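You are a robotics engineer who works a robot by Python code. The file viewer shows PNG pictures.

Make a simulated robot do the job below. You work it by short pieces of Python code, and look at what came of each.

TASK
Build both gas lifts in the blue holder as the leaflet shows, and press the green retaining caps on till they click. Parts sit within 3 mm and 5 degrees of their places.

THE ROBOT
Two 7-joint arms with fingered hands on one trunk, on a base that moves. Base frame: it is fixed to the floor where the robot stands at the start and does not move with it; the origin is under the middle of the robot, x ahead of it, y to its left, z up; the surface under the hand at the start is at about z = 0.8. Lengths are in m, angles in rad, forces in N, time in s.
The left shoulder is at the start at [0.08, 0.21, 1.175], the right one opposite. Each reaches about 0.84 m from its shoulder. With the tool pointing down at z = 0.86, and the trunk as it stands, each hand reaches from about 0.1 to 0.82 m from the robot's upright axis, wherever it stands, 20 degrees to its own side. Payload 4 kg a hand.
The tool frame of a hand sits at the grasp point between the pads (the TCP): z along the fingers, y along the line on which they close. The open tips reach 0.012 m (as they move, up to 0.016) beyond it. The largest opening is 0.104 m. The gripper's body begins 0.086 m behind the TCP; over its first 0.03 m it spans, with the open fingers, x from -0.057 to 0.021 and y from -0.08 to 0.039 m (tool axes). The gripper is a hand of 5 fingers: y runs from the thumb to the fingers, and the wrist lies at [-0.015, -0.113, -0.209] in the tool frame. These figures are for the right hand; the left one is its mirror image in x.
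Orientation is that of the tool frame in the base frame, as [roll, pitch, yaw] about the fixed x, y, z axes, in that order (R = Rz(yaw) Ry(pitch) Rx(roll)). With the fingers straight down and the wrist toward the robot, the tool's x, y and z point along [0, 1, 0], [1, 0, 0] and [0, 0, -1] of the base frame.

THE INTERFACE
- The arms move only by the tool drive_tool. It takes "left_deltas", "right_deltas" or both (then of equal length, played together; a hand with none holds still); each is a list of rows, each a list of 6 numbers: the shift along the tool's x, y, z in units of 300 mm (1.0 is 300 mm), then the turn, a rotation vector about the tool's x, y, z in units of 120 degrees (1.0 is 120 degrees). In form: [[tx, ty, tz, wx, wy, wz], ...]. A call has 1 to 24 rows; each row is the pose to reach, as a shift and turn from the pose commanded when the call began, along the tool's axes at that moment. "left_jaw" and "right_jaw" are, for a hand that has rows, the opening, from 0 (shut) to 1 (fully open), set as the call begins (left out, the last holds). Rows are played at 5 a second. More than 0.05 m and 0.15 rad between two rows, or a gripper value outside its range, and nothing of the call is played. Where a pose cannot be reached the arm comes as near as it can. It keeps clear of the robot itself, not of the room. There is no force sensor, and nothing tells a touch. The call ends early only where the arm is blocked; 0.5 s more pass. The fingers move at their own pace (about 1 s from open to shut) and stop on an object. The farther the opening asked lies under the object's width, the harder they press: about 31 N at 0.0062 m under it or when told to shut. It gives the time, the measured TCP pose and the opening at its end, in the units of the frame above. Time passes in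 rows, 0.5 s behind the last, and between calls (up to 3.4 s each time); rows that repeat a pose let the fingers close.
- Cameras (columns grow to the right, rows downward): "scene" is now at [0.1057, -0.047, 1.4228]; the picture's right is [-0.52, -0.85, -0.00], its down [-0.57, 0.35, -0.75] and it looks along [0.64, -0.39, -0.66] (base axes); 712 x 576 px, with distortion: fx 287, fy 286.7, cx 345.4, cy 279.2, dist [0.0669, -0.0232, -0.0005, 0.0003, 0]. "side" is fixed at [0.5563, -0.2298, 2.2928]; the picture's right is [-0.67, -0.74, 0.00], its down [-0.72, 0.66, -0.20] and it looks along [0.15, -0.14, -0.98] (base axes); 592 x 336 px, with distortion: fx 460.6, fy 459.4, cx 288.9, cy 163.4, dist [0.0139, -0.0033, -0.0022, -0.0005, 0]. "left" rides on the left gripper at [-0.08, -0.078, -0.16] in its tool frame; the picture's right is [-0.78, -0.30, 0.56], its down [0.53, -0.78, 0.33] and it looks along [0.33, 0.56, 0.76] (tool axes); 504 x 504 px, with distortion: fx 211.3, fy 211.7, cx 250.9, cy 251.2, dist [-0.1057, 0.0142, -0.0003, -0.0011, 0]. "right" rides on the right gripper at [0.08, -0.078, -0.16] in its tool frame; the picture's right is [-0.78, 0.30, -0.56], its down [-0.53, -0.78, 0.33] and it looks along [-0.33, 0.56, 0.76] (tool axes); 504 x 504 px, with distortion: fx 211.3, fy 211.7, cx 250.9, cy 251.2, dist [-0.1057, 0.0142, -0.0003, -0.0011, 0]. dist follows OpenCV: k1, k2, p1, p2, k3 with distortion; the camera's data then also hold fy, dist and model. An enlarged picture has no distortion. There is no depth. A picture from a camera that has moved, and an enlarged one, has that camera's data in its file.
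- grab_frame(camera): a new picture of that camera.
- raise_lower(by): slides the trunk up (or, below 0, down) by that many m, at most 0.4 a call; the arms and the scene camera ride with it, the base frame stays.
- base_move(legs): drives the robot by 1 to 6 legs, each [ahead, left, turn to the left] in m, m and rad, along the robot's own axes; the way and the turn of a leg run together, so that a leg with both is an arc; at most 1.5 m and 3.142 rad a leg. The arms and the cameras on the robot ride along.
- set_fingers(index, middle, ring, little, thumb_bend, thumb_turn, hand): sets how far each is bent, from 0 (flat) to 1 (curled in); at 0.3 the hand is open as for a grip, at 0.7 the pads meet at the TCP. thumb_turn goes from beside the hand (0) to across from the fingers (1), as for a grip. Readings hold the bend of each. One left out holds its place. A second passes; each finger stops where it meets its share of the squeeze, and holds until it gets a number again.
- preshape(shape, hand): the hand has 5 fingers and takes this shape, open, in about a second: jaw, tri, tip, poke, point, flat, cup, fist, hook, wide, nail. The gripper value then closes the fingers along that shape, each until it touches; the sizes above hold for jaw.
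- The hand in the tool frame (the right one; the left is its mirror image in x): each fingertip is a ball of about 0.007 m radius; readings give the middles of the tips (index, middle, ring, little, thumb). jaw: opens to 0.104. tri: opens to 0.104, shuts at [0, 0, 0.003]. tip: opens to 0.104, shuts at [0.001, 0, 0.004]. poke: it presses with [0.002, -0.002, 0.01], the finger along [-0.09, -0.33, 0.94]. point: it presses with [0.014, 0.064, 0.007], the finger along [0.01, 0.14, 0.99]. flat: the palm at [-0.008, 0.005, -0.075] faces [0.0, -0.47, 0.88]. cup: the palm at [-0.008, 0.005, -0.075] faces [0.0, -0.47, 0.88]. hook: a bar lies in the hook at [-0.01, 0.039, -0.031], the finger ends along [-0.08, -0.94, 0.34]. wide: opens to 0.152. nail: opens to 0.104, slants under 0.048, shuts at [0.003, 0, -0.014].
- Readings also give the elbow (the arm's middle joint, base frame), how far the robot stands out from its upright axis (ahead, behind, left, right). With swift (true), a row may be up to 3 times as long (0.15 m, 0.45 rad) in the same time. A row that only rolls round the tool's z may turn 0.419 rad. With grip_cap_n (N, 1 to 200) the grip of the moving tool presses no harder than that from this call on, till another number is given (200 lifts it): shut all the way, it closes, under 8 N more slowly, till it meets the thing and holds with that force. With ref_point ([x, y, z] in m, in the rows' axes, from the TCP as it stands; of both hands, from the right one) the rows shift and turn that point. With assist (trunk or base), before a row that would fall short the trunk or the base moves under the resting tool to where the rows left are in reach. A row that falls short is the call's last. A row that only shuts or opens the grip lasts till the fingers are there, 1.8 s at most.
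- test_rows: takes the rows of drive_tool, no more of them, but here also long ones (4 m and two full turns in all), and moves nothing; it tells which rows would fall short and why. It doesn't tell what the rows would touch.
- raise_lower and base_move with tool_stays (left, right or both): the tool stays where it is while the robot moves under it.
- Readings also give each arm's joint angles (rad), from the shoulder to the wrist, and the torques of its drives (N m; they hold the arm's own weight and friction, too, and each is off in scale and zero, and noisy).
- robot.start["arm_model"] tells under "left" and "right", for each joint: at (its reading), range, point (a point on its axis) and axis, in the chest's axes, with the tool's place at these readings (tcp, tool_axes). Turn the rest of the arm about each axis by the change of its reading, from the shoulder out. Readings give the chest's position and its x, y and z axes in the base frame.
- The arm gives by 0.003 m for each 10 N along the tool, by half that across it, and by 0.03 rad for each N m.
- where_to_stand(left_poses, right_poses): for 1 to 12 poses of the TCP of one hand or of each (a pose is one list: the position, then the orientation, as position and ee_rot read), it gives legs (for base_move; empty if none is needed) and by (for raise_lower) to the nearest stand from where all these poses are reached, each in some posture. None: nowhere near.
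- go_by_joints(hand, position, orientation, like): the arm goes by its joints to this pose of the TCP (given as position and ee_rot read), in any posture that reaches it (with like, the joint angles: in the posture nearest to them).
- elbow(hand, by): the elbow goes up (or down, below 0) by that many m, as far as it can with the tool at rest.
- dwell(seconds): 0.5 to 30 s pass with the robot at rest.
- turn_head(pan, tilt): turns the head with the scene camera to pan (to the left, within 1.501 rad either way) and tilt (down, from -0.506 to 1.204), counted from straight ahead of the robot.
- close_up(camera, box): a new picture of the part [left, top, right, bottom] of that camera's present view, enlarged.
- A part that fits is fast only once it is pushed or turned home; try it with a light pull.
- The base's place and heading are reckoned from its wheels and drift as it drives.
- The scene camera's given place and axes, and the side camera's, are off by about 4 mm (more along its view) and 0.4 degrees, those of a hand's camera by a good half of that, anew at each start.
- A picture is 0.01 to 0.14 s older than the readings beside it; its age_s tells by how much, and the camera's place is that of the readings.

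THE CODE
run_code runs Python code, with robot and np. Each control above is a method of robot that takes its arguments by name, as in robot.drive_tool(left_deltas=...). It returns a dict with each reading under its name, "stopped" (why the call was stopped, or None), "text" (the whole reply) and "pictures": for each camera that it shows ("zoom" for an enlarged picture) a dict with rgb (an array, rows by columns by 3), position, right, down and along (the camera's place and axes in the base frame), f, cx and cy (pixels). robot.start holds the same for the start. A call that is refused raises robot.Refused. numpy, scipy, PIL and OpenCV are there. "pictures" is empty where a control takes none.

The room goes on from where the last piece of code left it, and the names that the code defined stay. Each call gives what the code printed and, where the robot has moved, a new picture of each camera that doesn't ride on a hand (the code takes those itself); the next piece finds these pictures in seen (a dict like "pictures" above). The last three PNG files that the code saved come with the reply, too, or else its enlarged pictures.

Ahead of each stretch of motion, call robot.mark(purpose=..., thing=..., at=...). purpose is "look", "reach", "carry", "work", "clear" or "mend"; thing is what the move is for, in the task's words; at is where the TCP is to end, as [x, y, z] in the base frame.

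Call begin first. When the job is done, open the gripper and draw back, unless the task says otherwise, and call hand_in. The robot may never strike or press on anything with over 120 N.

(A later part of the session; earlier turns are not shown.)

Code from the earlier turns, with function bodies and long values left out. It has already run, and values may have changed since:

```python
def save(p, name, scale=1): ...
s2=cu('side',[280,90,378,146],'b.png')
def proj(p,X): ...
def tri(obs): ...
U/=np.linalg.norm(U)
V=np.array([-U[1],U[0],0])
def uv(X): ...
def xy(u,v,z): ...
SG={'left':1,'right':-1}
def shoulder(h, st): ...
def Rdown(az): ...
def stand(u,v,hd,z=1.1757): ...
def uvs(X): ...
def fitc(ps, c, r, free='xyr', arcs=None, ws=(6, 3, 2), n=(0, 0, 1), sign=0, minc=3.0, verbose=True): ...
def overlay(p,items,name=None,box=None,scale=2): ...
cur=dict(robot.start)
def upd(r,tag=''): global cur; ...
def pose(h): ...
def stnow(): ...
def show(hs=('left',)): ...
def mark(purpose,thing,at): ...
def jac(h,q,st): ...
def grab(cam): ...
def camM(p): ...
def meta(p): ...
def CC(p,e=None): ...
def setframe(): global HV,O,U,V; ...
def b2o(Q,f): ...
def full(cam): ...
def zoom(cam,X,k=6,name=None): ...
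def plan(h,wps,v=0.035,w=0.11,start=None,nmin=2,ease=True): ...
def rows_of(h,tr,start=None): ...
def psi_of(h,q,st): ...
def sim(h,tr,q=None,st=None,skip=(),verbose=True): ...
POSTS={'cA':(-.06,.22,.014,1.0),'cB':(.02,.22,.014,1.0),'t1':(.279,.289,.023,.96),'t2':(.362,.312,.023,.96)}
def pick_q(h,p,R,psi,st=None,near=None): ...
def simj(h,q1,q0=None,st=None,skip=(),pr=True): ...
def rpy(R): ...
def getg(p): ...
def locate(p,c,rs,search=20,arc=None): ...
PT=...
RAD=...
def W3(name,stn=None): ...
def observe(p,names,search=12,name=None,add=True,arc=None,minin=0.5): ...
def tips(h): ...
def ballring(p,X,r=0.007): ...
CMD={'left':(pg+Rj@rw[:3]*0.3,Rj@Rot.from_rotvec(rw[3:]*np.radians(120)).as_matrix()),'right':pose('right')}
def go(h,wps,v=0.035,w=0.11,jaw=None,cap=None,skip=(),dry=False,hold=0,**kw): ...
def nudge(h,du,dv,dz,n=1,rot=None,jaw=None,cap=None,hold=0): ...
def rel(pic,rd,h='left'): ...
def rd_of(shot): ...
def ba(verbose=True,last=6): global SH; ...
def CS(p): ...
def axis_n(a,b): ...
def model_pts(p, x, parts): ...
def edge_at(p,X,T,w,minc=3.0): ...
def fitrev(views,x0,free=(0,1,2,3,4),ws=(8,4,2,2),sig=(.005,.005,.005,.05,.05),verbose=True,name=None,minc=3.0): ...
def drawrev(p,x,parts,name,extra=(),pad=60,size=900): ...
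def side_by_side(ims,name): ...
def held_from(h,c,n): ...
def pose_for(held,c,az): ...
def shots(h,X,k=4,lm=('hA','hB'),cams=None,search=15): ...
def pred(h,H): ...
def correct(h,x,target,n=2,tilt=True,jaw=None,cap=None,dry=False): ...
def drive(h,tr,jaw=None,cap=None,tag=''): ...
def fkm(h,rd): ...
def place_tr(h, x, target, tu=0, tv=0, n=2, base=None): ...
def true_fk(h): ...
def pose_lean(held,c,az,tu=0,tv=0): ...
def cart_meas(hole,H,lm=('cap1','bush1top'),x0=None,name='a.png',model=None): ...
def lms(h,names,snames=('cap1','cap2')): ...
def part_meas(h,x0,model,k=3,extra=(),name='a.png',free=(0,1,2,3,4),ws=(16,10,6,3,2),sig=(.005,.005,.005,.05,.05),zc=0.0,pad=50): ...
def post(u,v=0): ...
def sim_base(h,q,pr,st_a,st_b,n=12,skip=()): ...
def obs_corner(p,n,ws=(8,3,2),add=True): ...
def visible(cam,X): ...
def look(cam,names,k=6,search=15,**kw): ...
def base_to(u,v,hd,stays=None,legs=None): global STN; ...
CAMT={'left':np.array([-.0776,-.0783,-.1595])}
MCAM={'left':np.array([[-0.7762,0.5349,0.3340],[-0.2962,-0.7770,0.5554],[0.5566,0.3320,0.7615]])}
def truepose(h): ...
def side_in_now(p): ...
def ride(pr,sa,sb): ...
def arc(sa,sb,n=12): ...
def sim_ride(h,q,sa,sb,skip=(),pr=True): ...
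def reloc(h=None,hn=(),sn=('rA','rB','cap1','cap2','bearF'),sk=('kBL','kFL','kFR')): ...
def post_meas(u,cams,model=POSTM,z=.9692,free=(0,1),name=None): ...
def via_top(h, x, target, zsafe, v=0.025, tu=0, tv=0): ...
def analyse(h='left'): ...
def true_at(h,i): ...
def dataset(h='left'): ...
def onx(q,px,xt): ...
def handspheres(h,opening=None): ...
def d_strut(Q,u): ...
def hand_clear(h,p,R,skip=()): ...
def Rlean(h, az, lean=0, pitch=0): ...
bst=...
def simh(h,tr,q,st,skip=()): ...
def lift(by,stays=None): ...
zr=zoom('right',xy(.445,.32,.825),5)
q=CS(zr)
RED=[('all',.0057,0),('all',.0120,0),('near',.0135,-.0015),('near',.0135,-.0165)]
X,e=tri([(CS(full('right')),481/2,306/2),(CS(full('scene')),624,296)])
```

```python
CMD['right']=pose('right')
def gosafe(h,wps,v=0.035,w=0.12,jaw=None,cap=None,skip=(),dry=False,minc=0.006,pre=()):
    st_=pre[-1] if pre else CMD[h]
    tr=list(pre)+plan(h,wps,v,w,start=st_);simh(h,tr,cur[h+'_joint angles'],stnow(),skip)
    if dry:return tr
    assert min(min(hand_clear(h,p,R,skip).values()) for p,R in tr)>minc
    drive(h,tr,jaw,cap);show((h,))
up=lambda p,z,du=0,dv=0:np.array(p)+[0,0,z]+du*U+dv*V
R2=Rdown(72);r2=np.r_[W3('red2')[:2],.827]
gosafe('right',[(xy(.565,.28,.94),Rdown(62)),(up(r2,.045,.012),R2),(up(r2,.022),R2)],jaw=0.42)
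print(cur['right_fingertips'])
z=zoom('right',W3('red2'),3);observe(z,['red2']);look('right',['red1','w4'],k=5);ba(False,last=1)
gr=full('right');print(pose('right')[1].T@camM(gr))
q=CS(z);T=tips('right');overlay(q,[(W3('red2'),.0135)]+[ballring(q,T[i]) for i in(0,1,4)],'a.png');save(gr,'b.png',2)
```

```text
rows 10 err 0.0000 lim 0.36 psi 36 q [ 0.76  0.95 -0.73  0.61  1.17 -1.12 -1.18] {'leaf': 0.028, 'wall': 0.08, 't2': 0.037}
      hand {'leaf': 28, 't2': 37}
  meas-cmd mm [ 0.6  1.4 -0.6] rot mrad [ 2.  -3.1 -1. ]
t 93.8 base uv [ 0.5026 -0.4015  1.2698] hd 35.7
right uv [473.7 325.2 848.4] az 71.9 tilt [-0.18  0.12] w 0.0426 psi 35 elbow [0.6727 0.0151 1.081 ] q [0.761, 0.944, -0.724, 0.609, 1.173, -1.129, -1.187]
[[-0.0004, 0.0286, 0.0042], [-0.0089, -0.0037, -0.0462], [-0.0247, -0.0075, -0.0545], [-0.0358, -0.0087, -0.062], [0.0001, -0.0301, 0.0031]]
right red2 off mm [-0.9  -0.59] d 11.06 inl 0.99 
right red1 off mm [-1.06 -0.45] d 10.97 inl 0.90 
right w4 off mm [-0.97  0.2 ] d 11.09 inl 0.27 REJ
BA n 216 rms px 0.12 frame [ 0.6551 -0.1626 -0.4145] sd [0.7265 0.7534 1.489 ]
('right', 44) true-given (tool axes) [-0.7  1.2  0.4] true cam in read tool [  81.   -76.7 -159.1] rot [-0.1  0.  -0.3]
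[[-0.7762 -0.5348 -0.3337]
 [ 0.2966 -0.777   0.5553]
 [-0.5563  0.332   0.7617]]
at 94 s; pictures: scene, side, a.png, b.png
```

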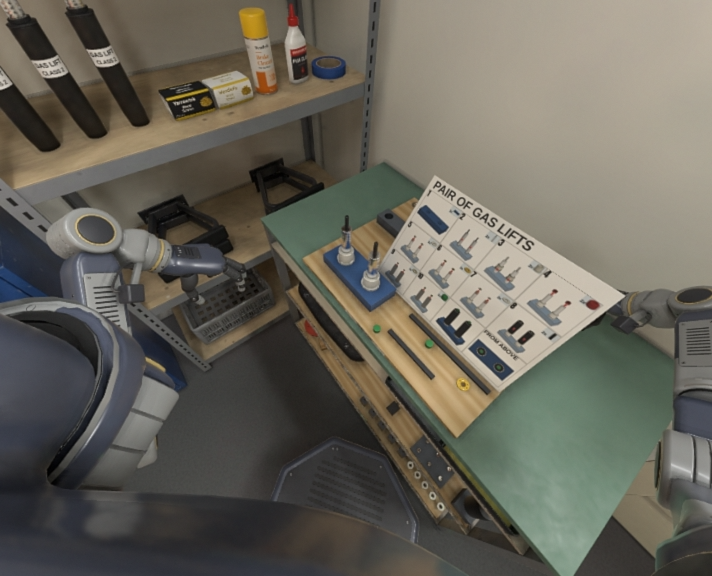

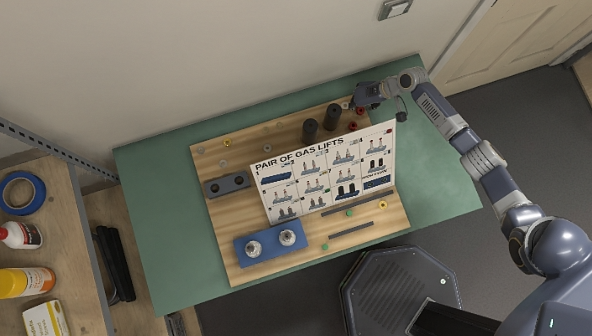

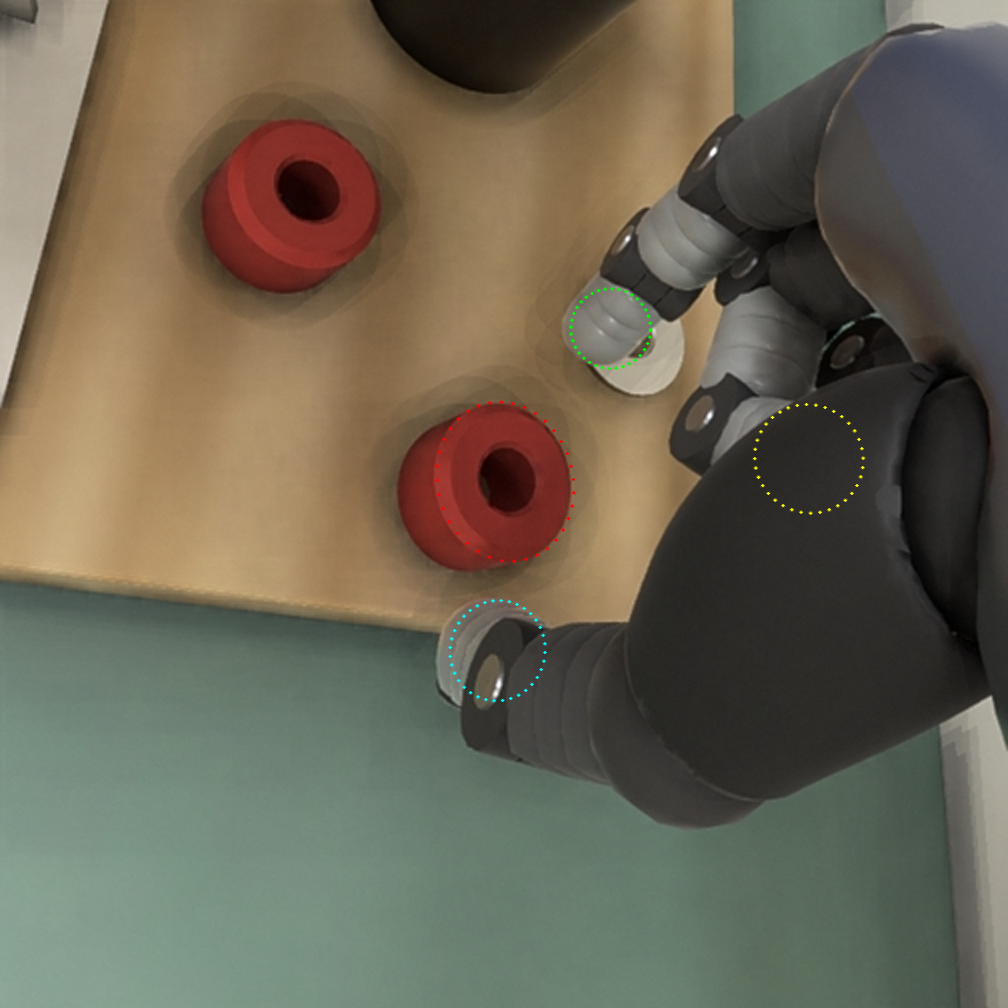

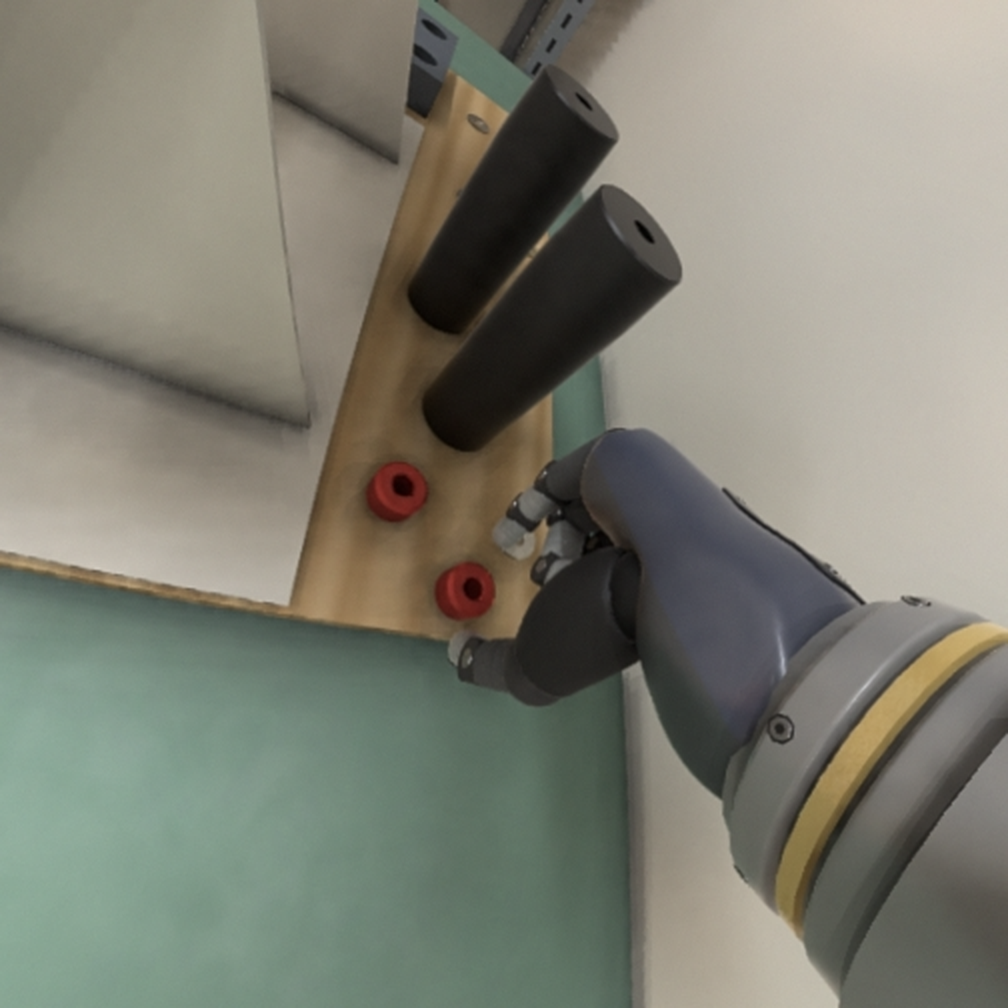

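```python
CAMT['right']=np.array([.0801,-.0770,-.1590]);MCAM['right']=np.diag([-1,1,1.])@MCAM['left']@np.diag([1,1,1.]);MCAM['right']=np.array([[-0.7768,-0.5342,-0.3332],[0.2963,-0.7771,0.5552],[-0.5555,0.3327,0.7621]])
PT['t1']=np.array([.2806,.2919,.9574]);PT['t2']=np.array([.3642,.315,.9574]);RAD['t1']=RAD['t2']=[.0055]
observe(s2,['t1','t2'],6);look('right',['t1','t2'],k=6,search=8);ba(False,last=1);print(PT['t1'],PT['t2'])
def approach(h,target,n=3,jaw=None,cap=None,gain=1.0):
    # shift the commanded pose by (target - true pose)
    p,R=truepose(h);d=np.array(target)-p;pc,Rc=CMD[h];print('  shift',np.round([d@U*1000,d@V*1000,d[2]*1000],1))
    f=np.linspace(0,1,n+1)[1:];fz=np.sin(f*np.pi/2);fl=np.minimum(1,f*n/max(1,n-1))
    drive(h,[(pc+np.r_[d[:2]*a*gain,d[2]*b],Rc) for a,b in zip(fl,fz)],jaw,cap);show((h,))
def check_pick(h,name,others=(),r=.0135,k=4,out='a.png'):
    z=zoom(h,W3(name),k);observe(z,[name],12);look(h,list(others),k=5,search=10);ba(False,last=1)
    p,R=truepose(h);d=R.T@(W3(name)-p)*1000;print('true',np.round(uv(p)*1000,1),'part in tool',np.round(d,1),'tips',cur[h+'_fingertips'][0],cur[h+'_fingertips'][4])
    q=CS(z);T=p+np.array(cur[h+'_fingertips'])@R.T;overlay(q,[(W3(name),r)]+[ballring(q,T[i]) for i in(0,4)],out);return d
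approach('right',np.r_[W3('red2')[:2],.8270])
d=check_pick('right','red2',('red1','t2','t1'))
```

```text
side t1 off mm [-0.27 -0.24] d 11.21 inl 0.59 
side t2 off mm [-0.01 -0.08] d 11.03 inl 1.00 
right t1 off mm [-2.3  -0.27] d 11.03 inl 1.00 
right t2 off mm [-0.58 -0.4 ] d 11.10 inl 1.00 
BA n 220 rms px 0.12 frame [ 0.6551 -0.1625 -0.4144] sd [0.7257 0.7429 1.4649]
('right', 44) true-given (tool axes) [-0.8  1.2  0.4] true cam in read tool [  80.9  -76.7 -159. ] rot [-0.1 -0.  -0.2]
[0.2803 0.2916 0.9576] [0.3642 0.3149 0.9573]
  shift [ -0.3  -1.1 -21.5]
  meas-cmd mm [ 0.9 -1.6  1.6] rot mrad [ 2.  -3.1  1. ]
t 94.7 base uv [ 0.5027 -0.4013  1.2698] hd 35.7
right uv [473.8 321.3 829.1] az 72.1 tilt [-0.18  0.12] w 0.0426 psi 35 elbow [0.6672 0.0115 1.0783] q [0.742, 0.929, -0.71, 0.557, 1.182, -1.094, -1.236]
right red2 off mm [ 0.45 -0.46] d 11.01 inl 0.98 
right red1 off mm [ 0.52 -0.5 ] d 10.95 inl 1.00 
right t2 off mm [ 1.24 -0.85] d 10.92 inl 1.00 
right t1 off mm [ 1.44 -0.78] d 10.80 inl 1.00 
BA n 224 rms px 0.12 frame [ 0.6551 -0.1626 -0.4145] sd [0.7135 0.726  1.4493]
('right', 45) true-given (tool axes) [-0.7  2.1  0.3] true cam in read tool [  79.6  -75.9 -158.2] rot [-0.3  0.3  0.1]
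true [472.6 322.1 828.3] part in tool [-1.8  0.1 -2.3] tips [-0.0004, 0.0286, 0.0042] [0.0001, -0.0301, 0.0031]
at 95 s; pictures: scene, side, a.png
```

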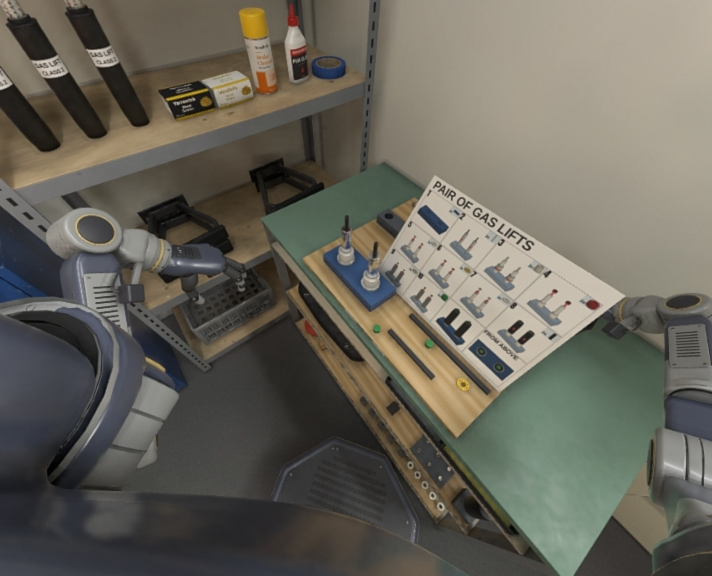

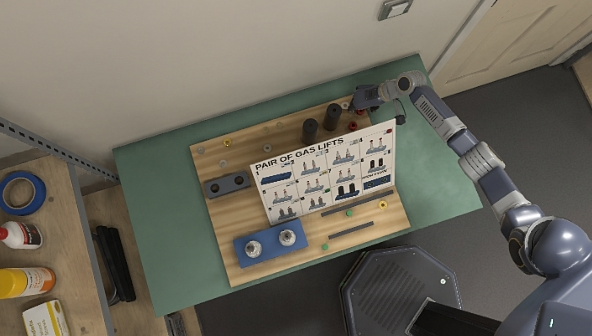

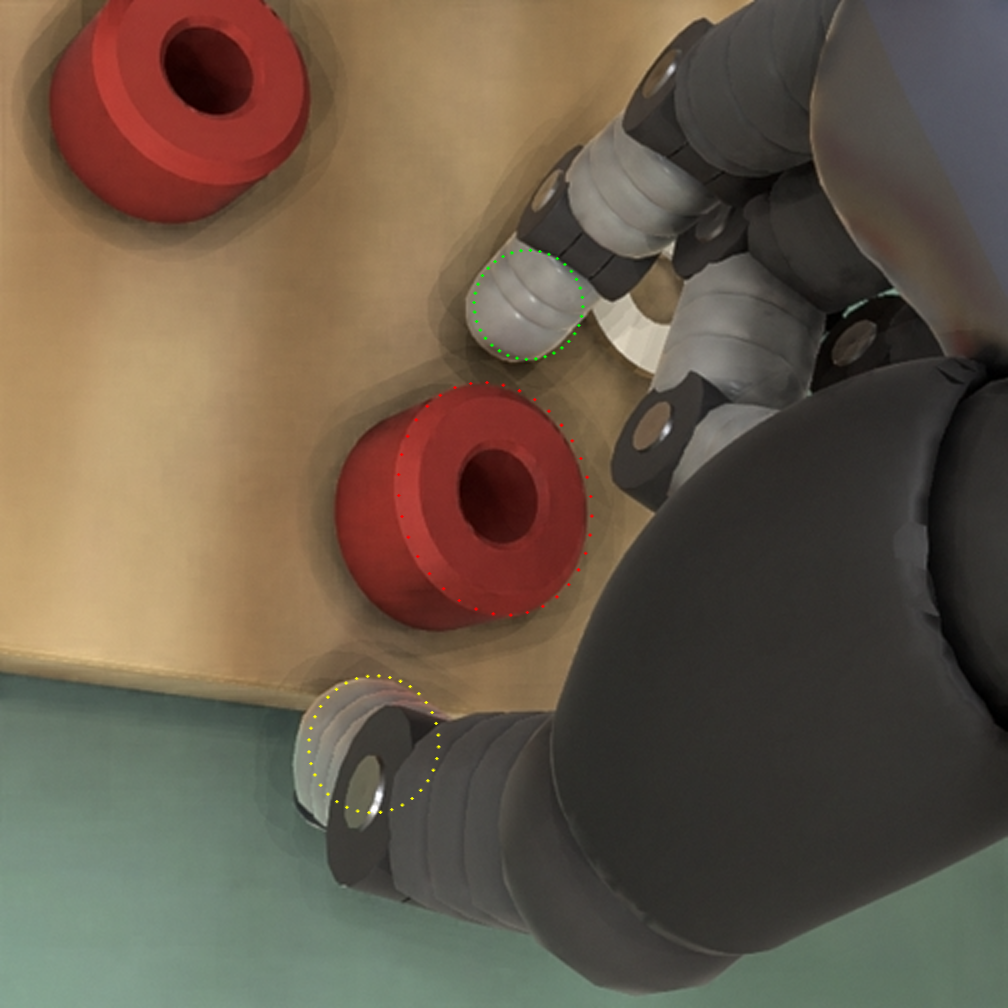

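```python
def close_at(h,dtool,cap=8,hold=3):
    p,R=CMD[h];q=(p+R@np.array(dtool)/1000,R);drive(h,[q]*(1+hold),jaw=0,cap=cap);show((h,));print(cur[h+'_fingertips'][0],cur[h+'_fingertips'][4])
close_at('right',[-1.6,0,1.0])
look('right',['red1','t1','t2'],k=5,search=10);ba(False,last=1)
RED=[('all',.0055,.016),('all',.0120,.016),('near',.0135,.0145),('near',.0135,.0015)]
def one_meas(h,x0,model,k=4,free=(0,1,3,4),name='a.png',ws=(12,8,4,2),sig=(.004,.004,.001,.05,.05)):
    z=zoom(h,x0[:3]+[0,0,.005],k);getg(z);x=fitrev([(CS(z),model)],x0,free=free,ws=ws,sig=sig);drawrev(CS(z),x,model,name,pad=120);return x
x=one_meas('right',np.r_[W3('red2')[:2],.8145,0,0],RED)
def held_true(h,x):
    p,R=truepose(h);return R.T@(x[:3]-p),R.T@axis_n(*x[3:])
H=held_true('right',x);print(H)
```

```text
meas-cmd mm [-0.4 -0.4  2.2] rot mrad [ 3.5 -4.5 -1. ]
t 96.0 base uv [ 0.5026 -0.4013  1.2698] hd 35.7
right uv [472.9 324.1 828.7] az 71.9 tilt [-0.29  0.15] w 0.0189 psi 35 elbow [0.6671 0.0136 1.0788] q [0.737, 0.932, -0.705, 0.543, 1.187, -1.089, -1.244]
[-0.0004, 0.0167, 0.0041] [-0.0001, -0.018, 0.0026]
right red1 off mm [ 0.23 -0.22] d 10.98 inl 0.97 
right t1 off mm [-0.2   0.16] d 10.91 inl 1.00 
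right t2 off mm [-0.4   0.38] d 11.02 inl 1.00 
BA n 227 rms px 0.12 frame [ 0.6551 -0.1627 -0.4146] sd [0.7074 0.718  1.4424]
('right', 46) true-given (tool axes) [-0.7  2.   0.6] true cam in read tool [  81.   -76.5 -158.5] rot [ 0.6  0.4 -0.6]
rev [472.73 323.64 814.5 ] tilt deg [0.15 1.5 ] inl 97 of 180
(array([-0.0005, -0.0008,  0.0138]), array([-0.0269,  0.0117, -0.9996]))
at 96 s; pictures: scene, side, a.png
```

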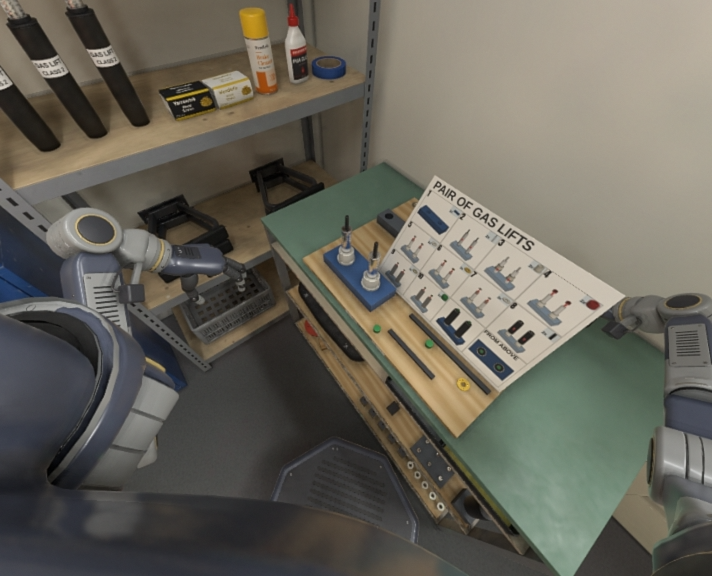

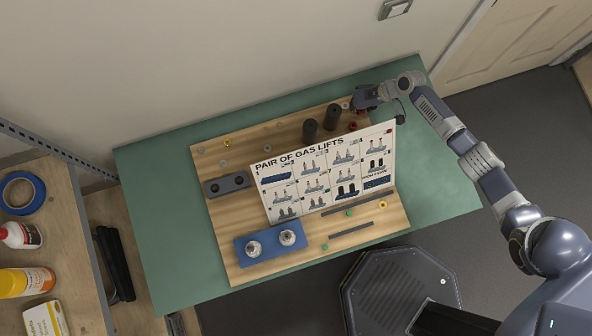

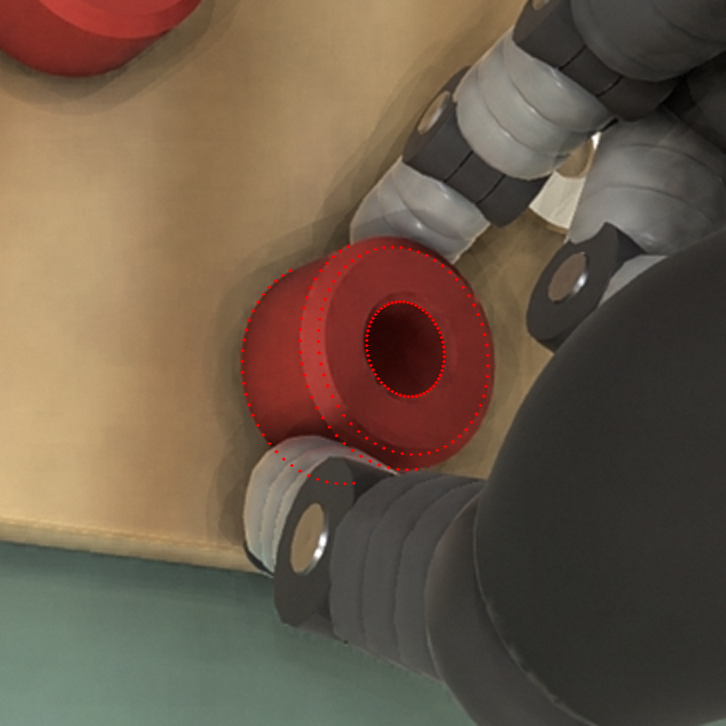

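```python
H=(H[0],np.array([0,0,-1.]))
pt,Rt=pose_lean(H,xy(0,0,1.018),85);p0,R0c=CMD['right']
mark('carry','red buffer',xy(0,0,.99))
wps=[(up(p0,.03,.006),R0c),(xy(.585,.255,.93),Rdown(70)),(xy(.575,.09,1.0),Rdown(72)),(xy(.38,-.015,1.05),Rdown(80)),(xy(.05,-.005,1.052),Rt),(pt,Rt)]
tr=gosafe('right',wps,v=0.047,dry=True);print(np.round(uvs(np.array([t[0] for t in tr])),3))
```

```text
rows 23 err 0.0000 lim 0.12 psi 48 q [-0.31  1.31 -0.87  0.62  0.9  -1.09 -0.09] {'leaf': 0.031, 'wall': 0.079, 't2': 0.042, 'B': 0.029, 'A': 0.017}
      hand {'leaf': 31, 'B': 29, 'A': 17}
[[ 0.478  0.325  0.853]
 [ 0.507  0.315  0.885]
 [ 0.543  0.295  0.904]
 [ 0.576  0.269  0.922]
 [ 0.592  0.232  0.942]
 [ 0.597  0.19   0.959]
 [ 0.596  0.148  0.975]
 [ 0.587  0.107  0.991]
 [ 0.558  0.078  1.009]
 [ 0.521  0.056  1.023]
 [ 0.482  0.034  1.034]
 [ 0.442  0.014  1.043]
 [ 0.402 -0.005  1.049]
 [ 0.36  -0.022  1.05 ]
 [ 0.315 -0.031  1.051]
 [ 0.27  -0.032  1.051]
 [ 0.225 -0.029  1.051]
 [ 0.18  -0.023  1.052]
 [ 0.135 -0.016  1.052]
 [ 0.09  -0.009  1.052]
 [ 0.045 -0.005  1.052]
 [ 0.013 -0.002  1.039]
 [-0.001 -0.     1.032]]
at 96 s; pictures: none, as the robot has not moved
```

```python
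drive('right',tr);show(('right',))
ROD=[('sil',.005,-.03,-.004,14),('near',.0138,-.0418)]
def three(h,X,cams,k=5):
    zz=[zoom(c_,X,k if c_==h else 6) for c_ in cams];[getg(z_) for z_ in zz];return zz
def montage(zz,xs,name,size=640,half=.028):
    ims=[]
    for z_ in zz:
        q=CS(z_);c=xs[0][0][:3];hp=half*q['f']/((c-q['position'])@q['along']);cc=proj(q,c)[0]
        ims.append(overlay(q,[model_pts(q,x_,m_)[0] for x_,m_ in xs],box=(cc[0]-hp,cc[1]-hp,cc[0]+hp,cc[1]+hp),scale=size/2/hp))
    side_by_side(ims,name)
look('right',['kFL','kBL','rA','rB','kFR'],search=8);look('left',['cap1','kFR','kFL','cap2'],search=8);look('scene',['cap1','kFR','kFL'],search=8);ba(False,last=3)
zz=three('right',xy(0,0,1.01),('right','left','scene'),4)
xr=fitrev([(CS(z_),ROD) for z_ in zz[:2]],np.r_[xy(0,0,1.011),0,0],free=(0,1),ws=(6,3,2))
REDS=[('all',.0055,.016),('near',.0120,.016),('near',.0135,.0145),('near',.0135,.0015)]
x=fitrev([(CS(zz[0]),REDS),(CS(zz[1]),REDS[1:])],pred('right',H),ws=(12,8,4,2))
montage(zz,[(x,REDS),(xr,ROD+[('all',.0033,0)])],'a.png',half=.035)
```

```text
meas-cmd mm [ 0.7 -2.6  1.4] rot mrad [-3.9  4.4  3.3]
t 101.2 base uv [ 0.5026 -0.4012  1.2701] hd 35.7
right uv [  -0.2   -3.  1033.2] az 85.2 tilt [ 0.31 -0.14] w 0.0188 psi 51 elbow [ 0.4084 -0.0247  1.1858] q [-0.286, 1.319, -0.93, 0.667, 0.946, -1.093, -0.065]
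right kFL off mm [-0.31 -1.84] 18 20 
right kBL off mm [-0.29  0.85] 4 9 REJ
rA fail
right rB off mm [-0.22 -1.51] d 29.16 inl 1.00 
right kFR off mm [-0.2  -1.57] 20 20 
left cap1 off mm [ 1.36 -0.91] d 18.31 inl 0.78 
left kFR off mm [ 1.53 -1.02] 20 20 
left kFL off mm [ 1.89 -1.15] 20 20 
left cap2 off mm [ 1.36 -0.9 ] d 18.51 inl 0.84 
scene cap1 off mm [-0.3   0.42] d 18.53 inl 0.91 
scene kFR off mm [-0.16  0.42] 20 20 
scene kFL off mm [-0.18  0.38] 18 20 
BA n 237 rms px 0.12 frame [ 0.655  -0.1627 -0.414 ] sd [0.6205 0.647  1.3024]
('right', 47) true-given (tool axes) [-2.1  1.7  0.6] true cam in read tool [  80.1  -75.4 -159.3] rot [-0.2  0.2 -0.1]
('scene', 47) [-0.02  0.14 -0.11 -0.37 -0.11  0.01]
('left', 47) true-given (tool axes) [ 3.7 -0.9 -0.2] true cam in read tool [ -77.   -78.1 -159.8] rot [-0.3 -0.6 -0. ]
rev [  -0.55    0.14 1011.  ] tilt deg [0. 0.] inl 50 of 116
rev [  -1.54   -1.68 1019.42] tilt deg [0.94 2.  ] inl 109 of 240
at 101 s; pictures: scene, side, a.png
```

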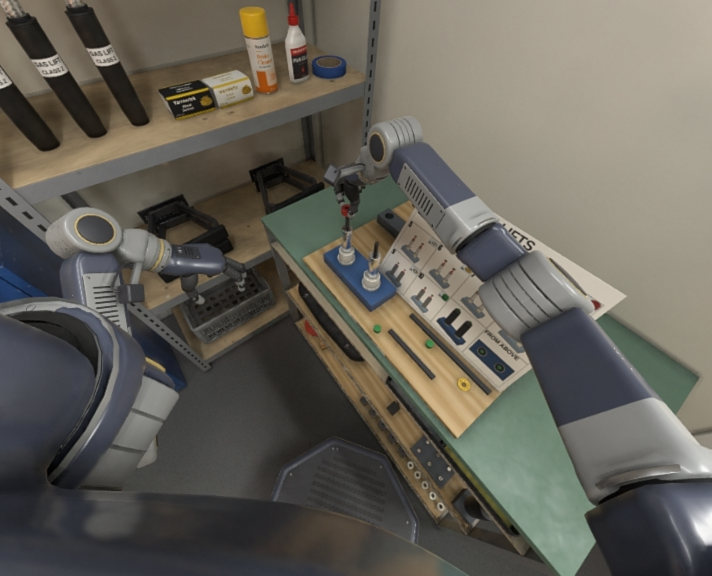

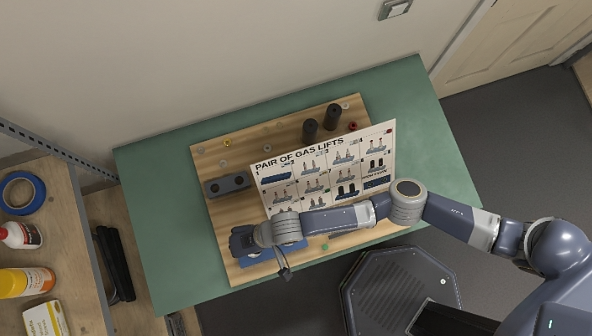

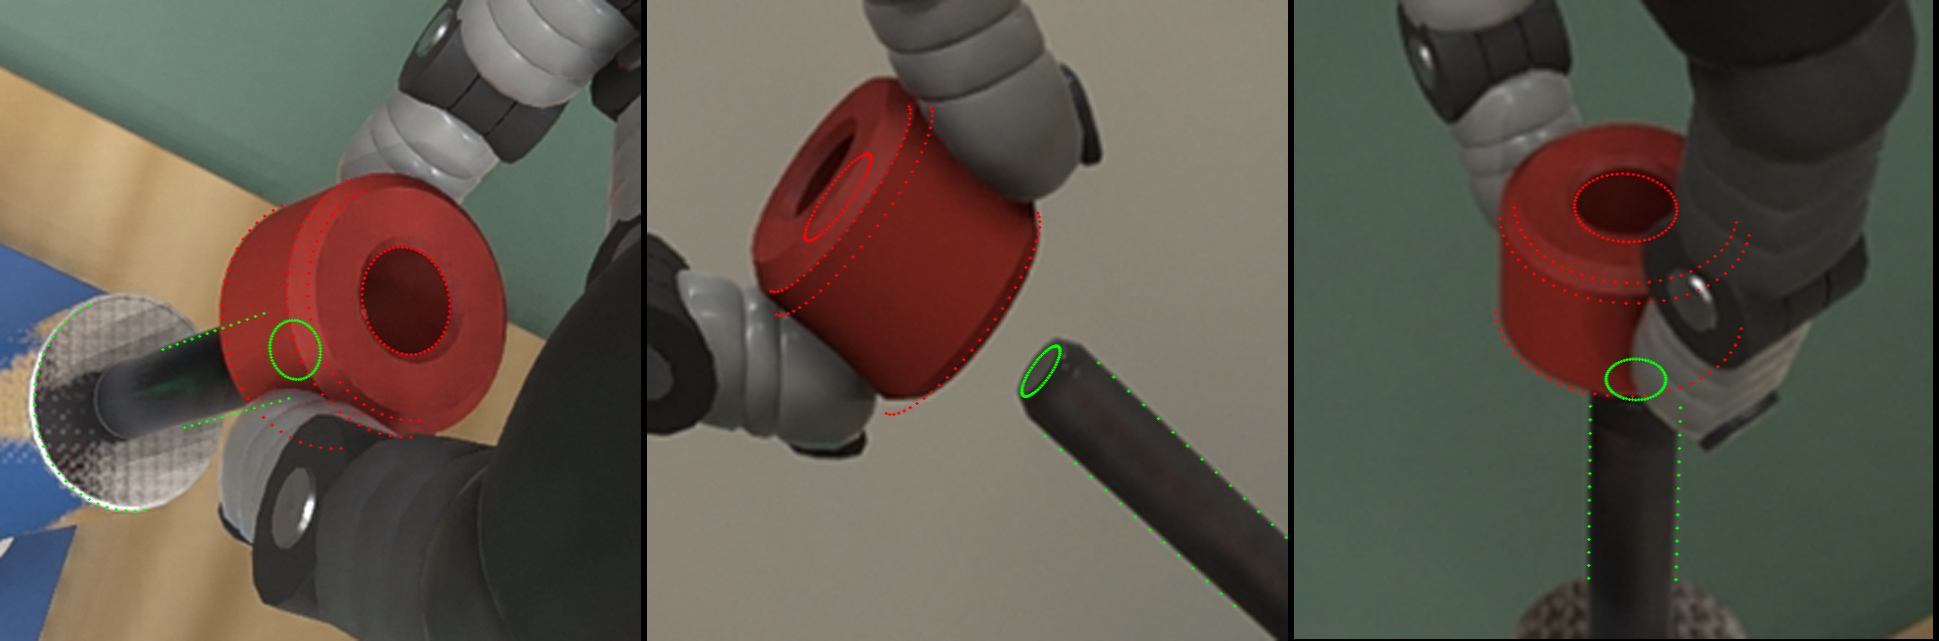

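```python
RED_H=[('all',.0055,.017),('far',.0135,.016),('near',.0135,.016),('near',.0135,.002)]
RED_L=[('far',.0115,.018),('near',.0135,.016),('near',.0115,0.0),('sil',.0135,.003,.015,8)]
x=fitrev([(CS(zz[0]),RED_H),(CS(zz[1]),RED_L),(CS(zz[2]),RED_H)],x,ws=(6,4,2,2))
ROD=[('sil',.005,-.03,-.004,14)]
xr=fitrev([(CS(zz[0]),[('sil',.005,-.038,-.02,14),('near',.0138,-.0418)]),(CS(zz[1]),ROD+[('far',.0033,0)]),(CS(zz[2]),ROD)],xr,free=(0,1,2),ws=(4,2,2))
montage(zz,[(x,RED_H+RED_L),(xr,ROD+[('all',.0033,0)])],'a.png',half=.035)
```

```text
rev [  -0.43   -2.33 1020.32] tilt deg [0.07 0.68] inl 289 of 406
rev [  -0.49   -0.04 1011.48] tilt deg [0. 0.] inl 89 of 144
at 101 s; pictures: a.png
```

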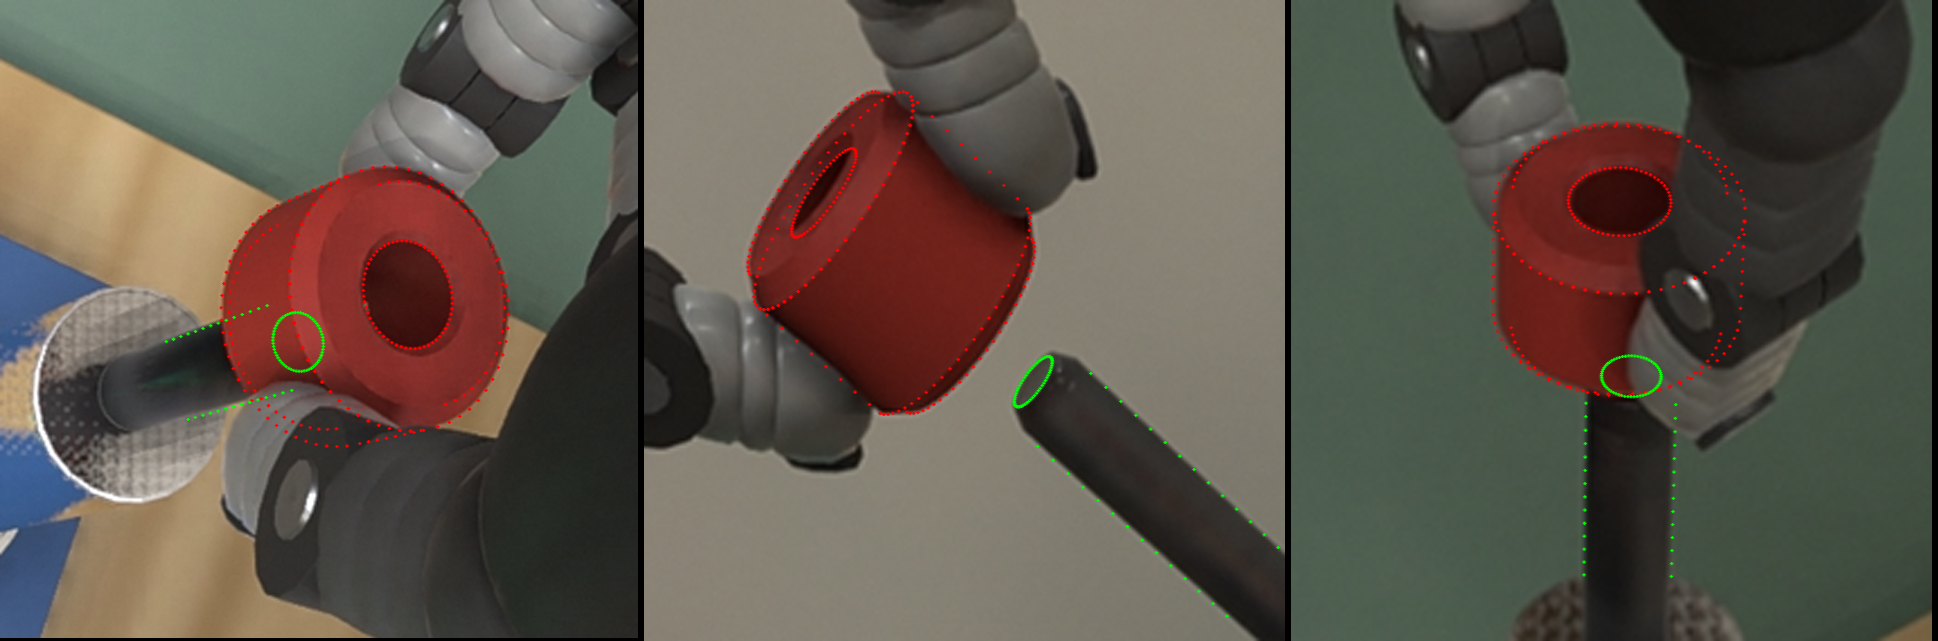

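```python
def thread(h,x,tip,depth,gain=0.8,tilt=False,step=.004):
    # centre over the tip while closing the gap, then go straight on
    tgt=np.r_[x[:2]+(tip[:2]-x[:2])*gain,x[2]];a=place_tr(h,x,tgt,0 if tilt else np.degrees(np.arctan(x[3])),0 if tilt else np.degrees(np.arctan(x[4])),1)[0]
    gap=x[2]-tip[2];zs_=[max(gap-.003,0)*.6,max(gap-.0015,0)];zs_+=list(np.linspace(zs_[-1],gap+depth,max(1,int(round((depth+.0015)/step)))+1)[1:])
    drive(h,[(a[0]-[0,0,k],a[1]) for k in zs_]);show((h,))
H=held_from('right',x[:3],axis_n(*x[3:]))
thread('right',x,xr[:3],.008)
def red_meas(u,x0,name='a.png'):
    look('right',['kFL','rB','kFR','kBR'] if u else ['kFL','rB','kFR'],search=8);look('left',['cap1','kFR','kFL'],search=8);look('scene',['cap1','kFR','kFL'],search=8);ba(False,last=0)
    zz=three('right',x0[:3],('right','left','scene'),4)
    x=fitrev([(CS(zz[0]),RED_H),(CS(zz[1]),RED_L),(CS(zz[2]),RED_H)],x0,ws=(12,8,4,2,2))
    xr=fitrev([(CS(zz[0]),[('sil',.005,-.04,-.03,8),('near',.0138,-.0418)]),(CS(zz[1]),[('sil',.005,-.036,-.014,14)]),(CS(zz[2]),[('sil',.005,-.034,-.02,10)])],np.r_[xy(u,0,1.0112),0,0],free=(0,1),ws=(5,3,2))
    montage(zz,[(x,RED_H+RED_L),(xr,ROD+[('all',.0033,0)])],name,half=.035);return x,xr
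x,xr=red_meas(0,pred('right',H))
```

```text
meas-cmd mm [-0.5 -2.9 -0.1] rot mrad [-1.3 -1.6  4.3]
t 102.9 base uv [ 0.5024 -0.4014  1.2701] hd 35.6
right uv [  -1.4   -1.4 1014.8] az 85.2 tilt [0.03 0.11] w 0.019 psi 51 elbow [ 0.4123 -0.0281  1.1726] q [-0.283, 1.286, -0.932, 0.667, 0.934, -1.056, -0.075]
right kFL off mm [ 1.26 -1.69] 17 20 
right rB off mm [ 1.15 -2.65] d 29.03 inl 1.00 
right kFR off mm [ 0.54 -1.65] 20 20 
left cap1 off mm [1.68 0.27] d 18.37 inl 0.80 
left kFR off mm [1.73 0.24] 20 20 
left kFL off mm [ 1.63 -0.13] 20 20 
scene cap1 off mm [-0.43  0.37] d 18.53 inl 0.91 
scene kFR off mm [-0.35  0.36] 20 20 
scene kFL off mm [-0.34  0.4 ] 18 20 
BA n 246 rms px 0.12 frame [ 0.655  -0.1627 -0.4136] sd [0.5871 0.6176 1.2511]
rev [  -0.26   -0.59 1002.38] tilt deg [-0.45  0.45] inl 288 of 406
rev [  -0.51   -0.02 1011.2 ] tilt deg [0. 0.] inl 70 of 94
at 103 s; pictures: scene, side, a.png
```

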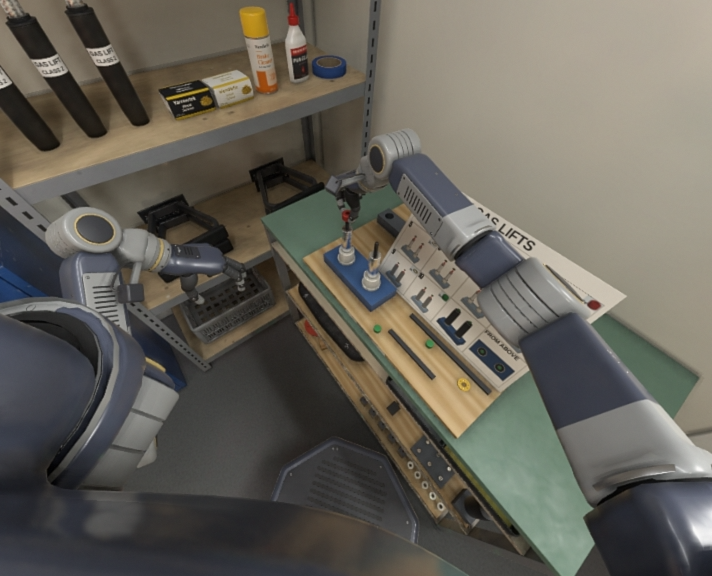

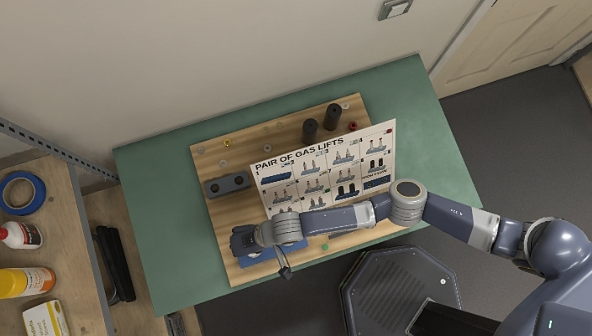

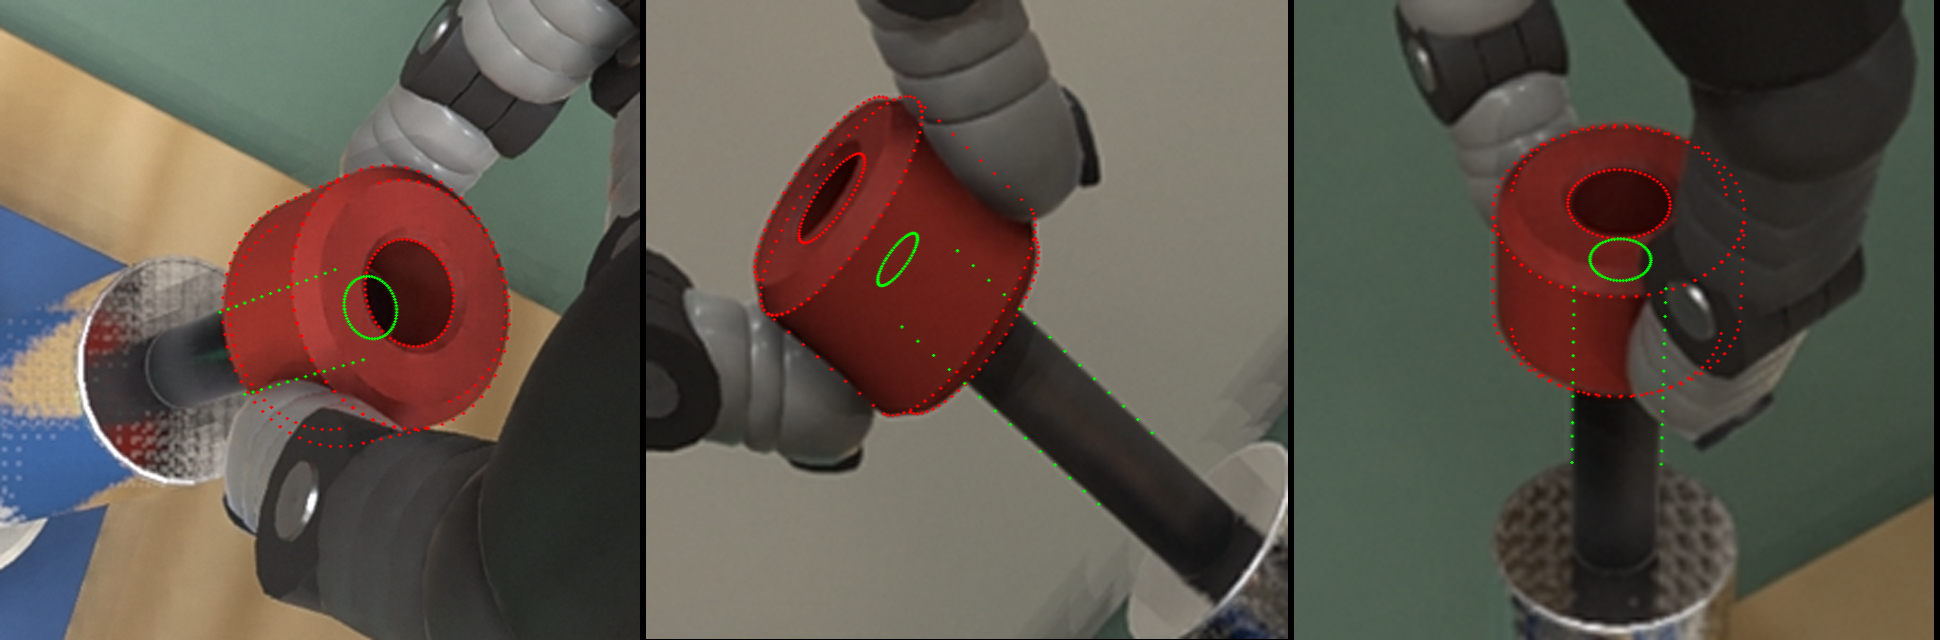

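```python
def slide(h,dz,step=.011,dxy=(0,0)):
    p,R=CMD[h];n=max(2,int(np.ceil(dz/step)));f=np.sin(np.linspace(0,1,n+1)[1:]*np.pi/2)*.5+np.linspace(0,1,n+1)[1:]*.5
    drive(h,[(p+dxy[0]*U+dxy[1]*V-[0,0,dz*k],R) for k in f]);show((h,))
def release(h,jaw,to,thing,v=.03,wait=2,via=()):
    p,R=CMD[h];mark('clear',thing,to[0]);pre=[(p+[0,0,.0003*(i+1)],R) for i in range(wait)]
    tr=pre+plan(h,list(via)+[to],v,start=pre[-1]);sim(h,tr);drive(h,tr,jaw=jaw);show((h,))
slide('right',.029)
p0,R0c=CMD['right']
release('right',0.38,(xy(.025,-.005,1.045),R0c),'red buffer',via=[(up(p0,.038),R0c)])
zz=three('right',xy(0,0,.985),('right','left','scene'),4)
x=fitrev([(CS(zz[1]),RED_L),(CS(zz[2]),RED_H[1:])],np.r_[xy(0,0,.9692),0,0],ws=(6,4,2))
montage(zz,[(np.r_[xy(0,0,.9692),0,0],RED_H+RED_L)],'a.png',half=.04)
R1=Rlean('right',35,31,2);r1=np.r_[W3('red1')[:2],.827]
wps=[(xy(.38,-.02,1.05),Rdown(70)),(xy(.60,.09,.99),Rlean('right',48,18)),(xy(.575,.265,.905),R1),(up(r1,.032,.035),R1),(up(r1,.02,.004),R1)]
tr=gosafe('right',wps,v=.047,dry=True);print(np.round(uvs(np.array([t[0] for t in tr])),3))
for zz_ in(0,.01,.02,.03):print({k:round(d*1000) for k,d in hand_clear('right',up(r1,zz_),R1).items() if d<.04})
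```

```text
meas-cmd mm [ 1.6 -2.8  0.5] rot mrad [-1.3 -1.6  4.3]
t 104.0 base uv [ 0.5021 -0.4016  1.2701] hd 35.6
right uv [  0.7  -1.2 986.4] az 85.2 tilt [0.03 0.11] w 0.019 psi 50 elbow [ 0.411  -0.0299  1.158 ] q [-0.286, 1.239, -0.932, 0.648, 0.918, -1.004, -0.093]
rows 6 err 0.0000 lim 0.54 psi 50 q [-0.2   1.28 -0.93  0.83  0.91 -1.16 -0.  ] {'B': 0.046, 'A': 0.01}
  meas-cmd mm [ 1.2 -2.9 -0.4] rot mrad [-1.9 -4.7  2.3]
t 106.5 base uv [ 0.5021 -0.4016  1.271 ] hd 35.6
right uv [  26.2   -7.9 1044.6] az 85.1 tilt [-0.01  0.29] w 0.0394 psi 51 elbow [ 0.4304 -0.0082  1.1718] q [-0.183, 1.272, -0.951, 0.885, 0.915, -1.168, 0.021]
rev [  0.74  -1.44 969.85] tilt deg [0.02 0.19] inl 105 of 196
rows 23 err 0.0000 lim 0.10 psi 36 q [ 0.92  0.75 -0.84  0.84  1.32 -0.97 -0.43] {'leaf': 0.001, 't2': 0.019, 'B': 0.031, 'A': 0.032}
      hand {'leaf': 1, 'strut': 38, 'board': 38, 't2': 19, 'B': 31, 'A': 32}
[[ 0.051 -0.013  1.046]
 [ 0.095 -0.024  1.047]
 [ 0.139 -0.034  1.048]
 [ 0.184 -0.041  1.049]
 [ 0.229 -0.044  1.05 ]
 [ 0.275 -0.044  1.05 ]
 [ 0.32  -0.039  1.05 ]
 [ 0.363 -0.027  1.05 ]
 [ 0.405 -0.009  1.049]
 [ 0.446  0.01   1.044]
 [ 0.486  0.029  1.035]
 [ 0.526  0.048  1.024]
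 [ 0.564  0.068  1.011]
 [ 0.597  0.088  0.993]
 [ 0.607  0.118  0.972]
 [ 0.603  0.159  0.954]
 [ 0.595  0.2    0.937]
 [ 0.584  0.24   0.919]
 [ 0.566  0.274  0.897]
 [ 0.525  0.281  0.879]
 [ 0.482  0.281  0.865]
 [ 0.45   0.282  0.853]
 [ 0.435  0.282  0.847]]
{'leaf': 17, 'strut': 31, 'board': 18, 't2': 15}
{'leaf': 12, 'strut': 33, 'board': 28, 't2': 15}
{'leaf': 7, 'strut': 35, 'board': 38, 't2': 15}
{'leaf': 2, 'strut': 37, 't2': 15}
at 106 s; pictures: scene, side, a.png
```

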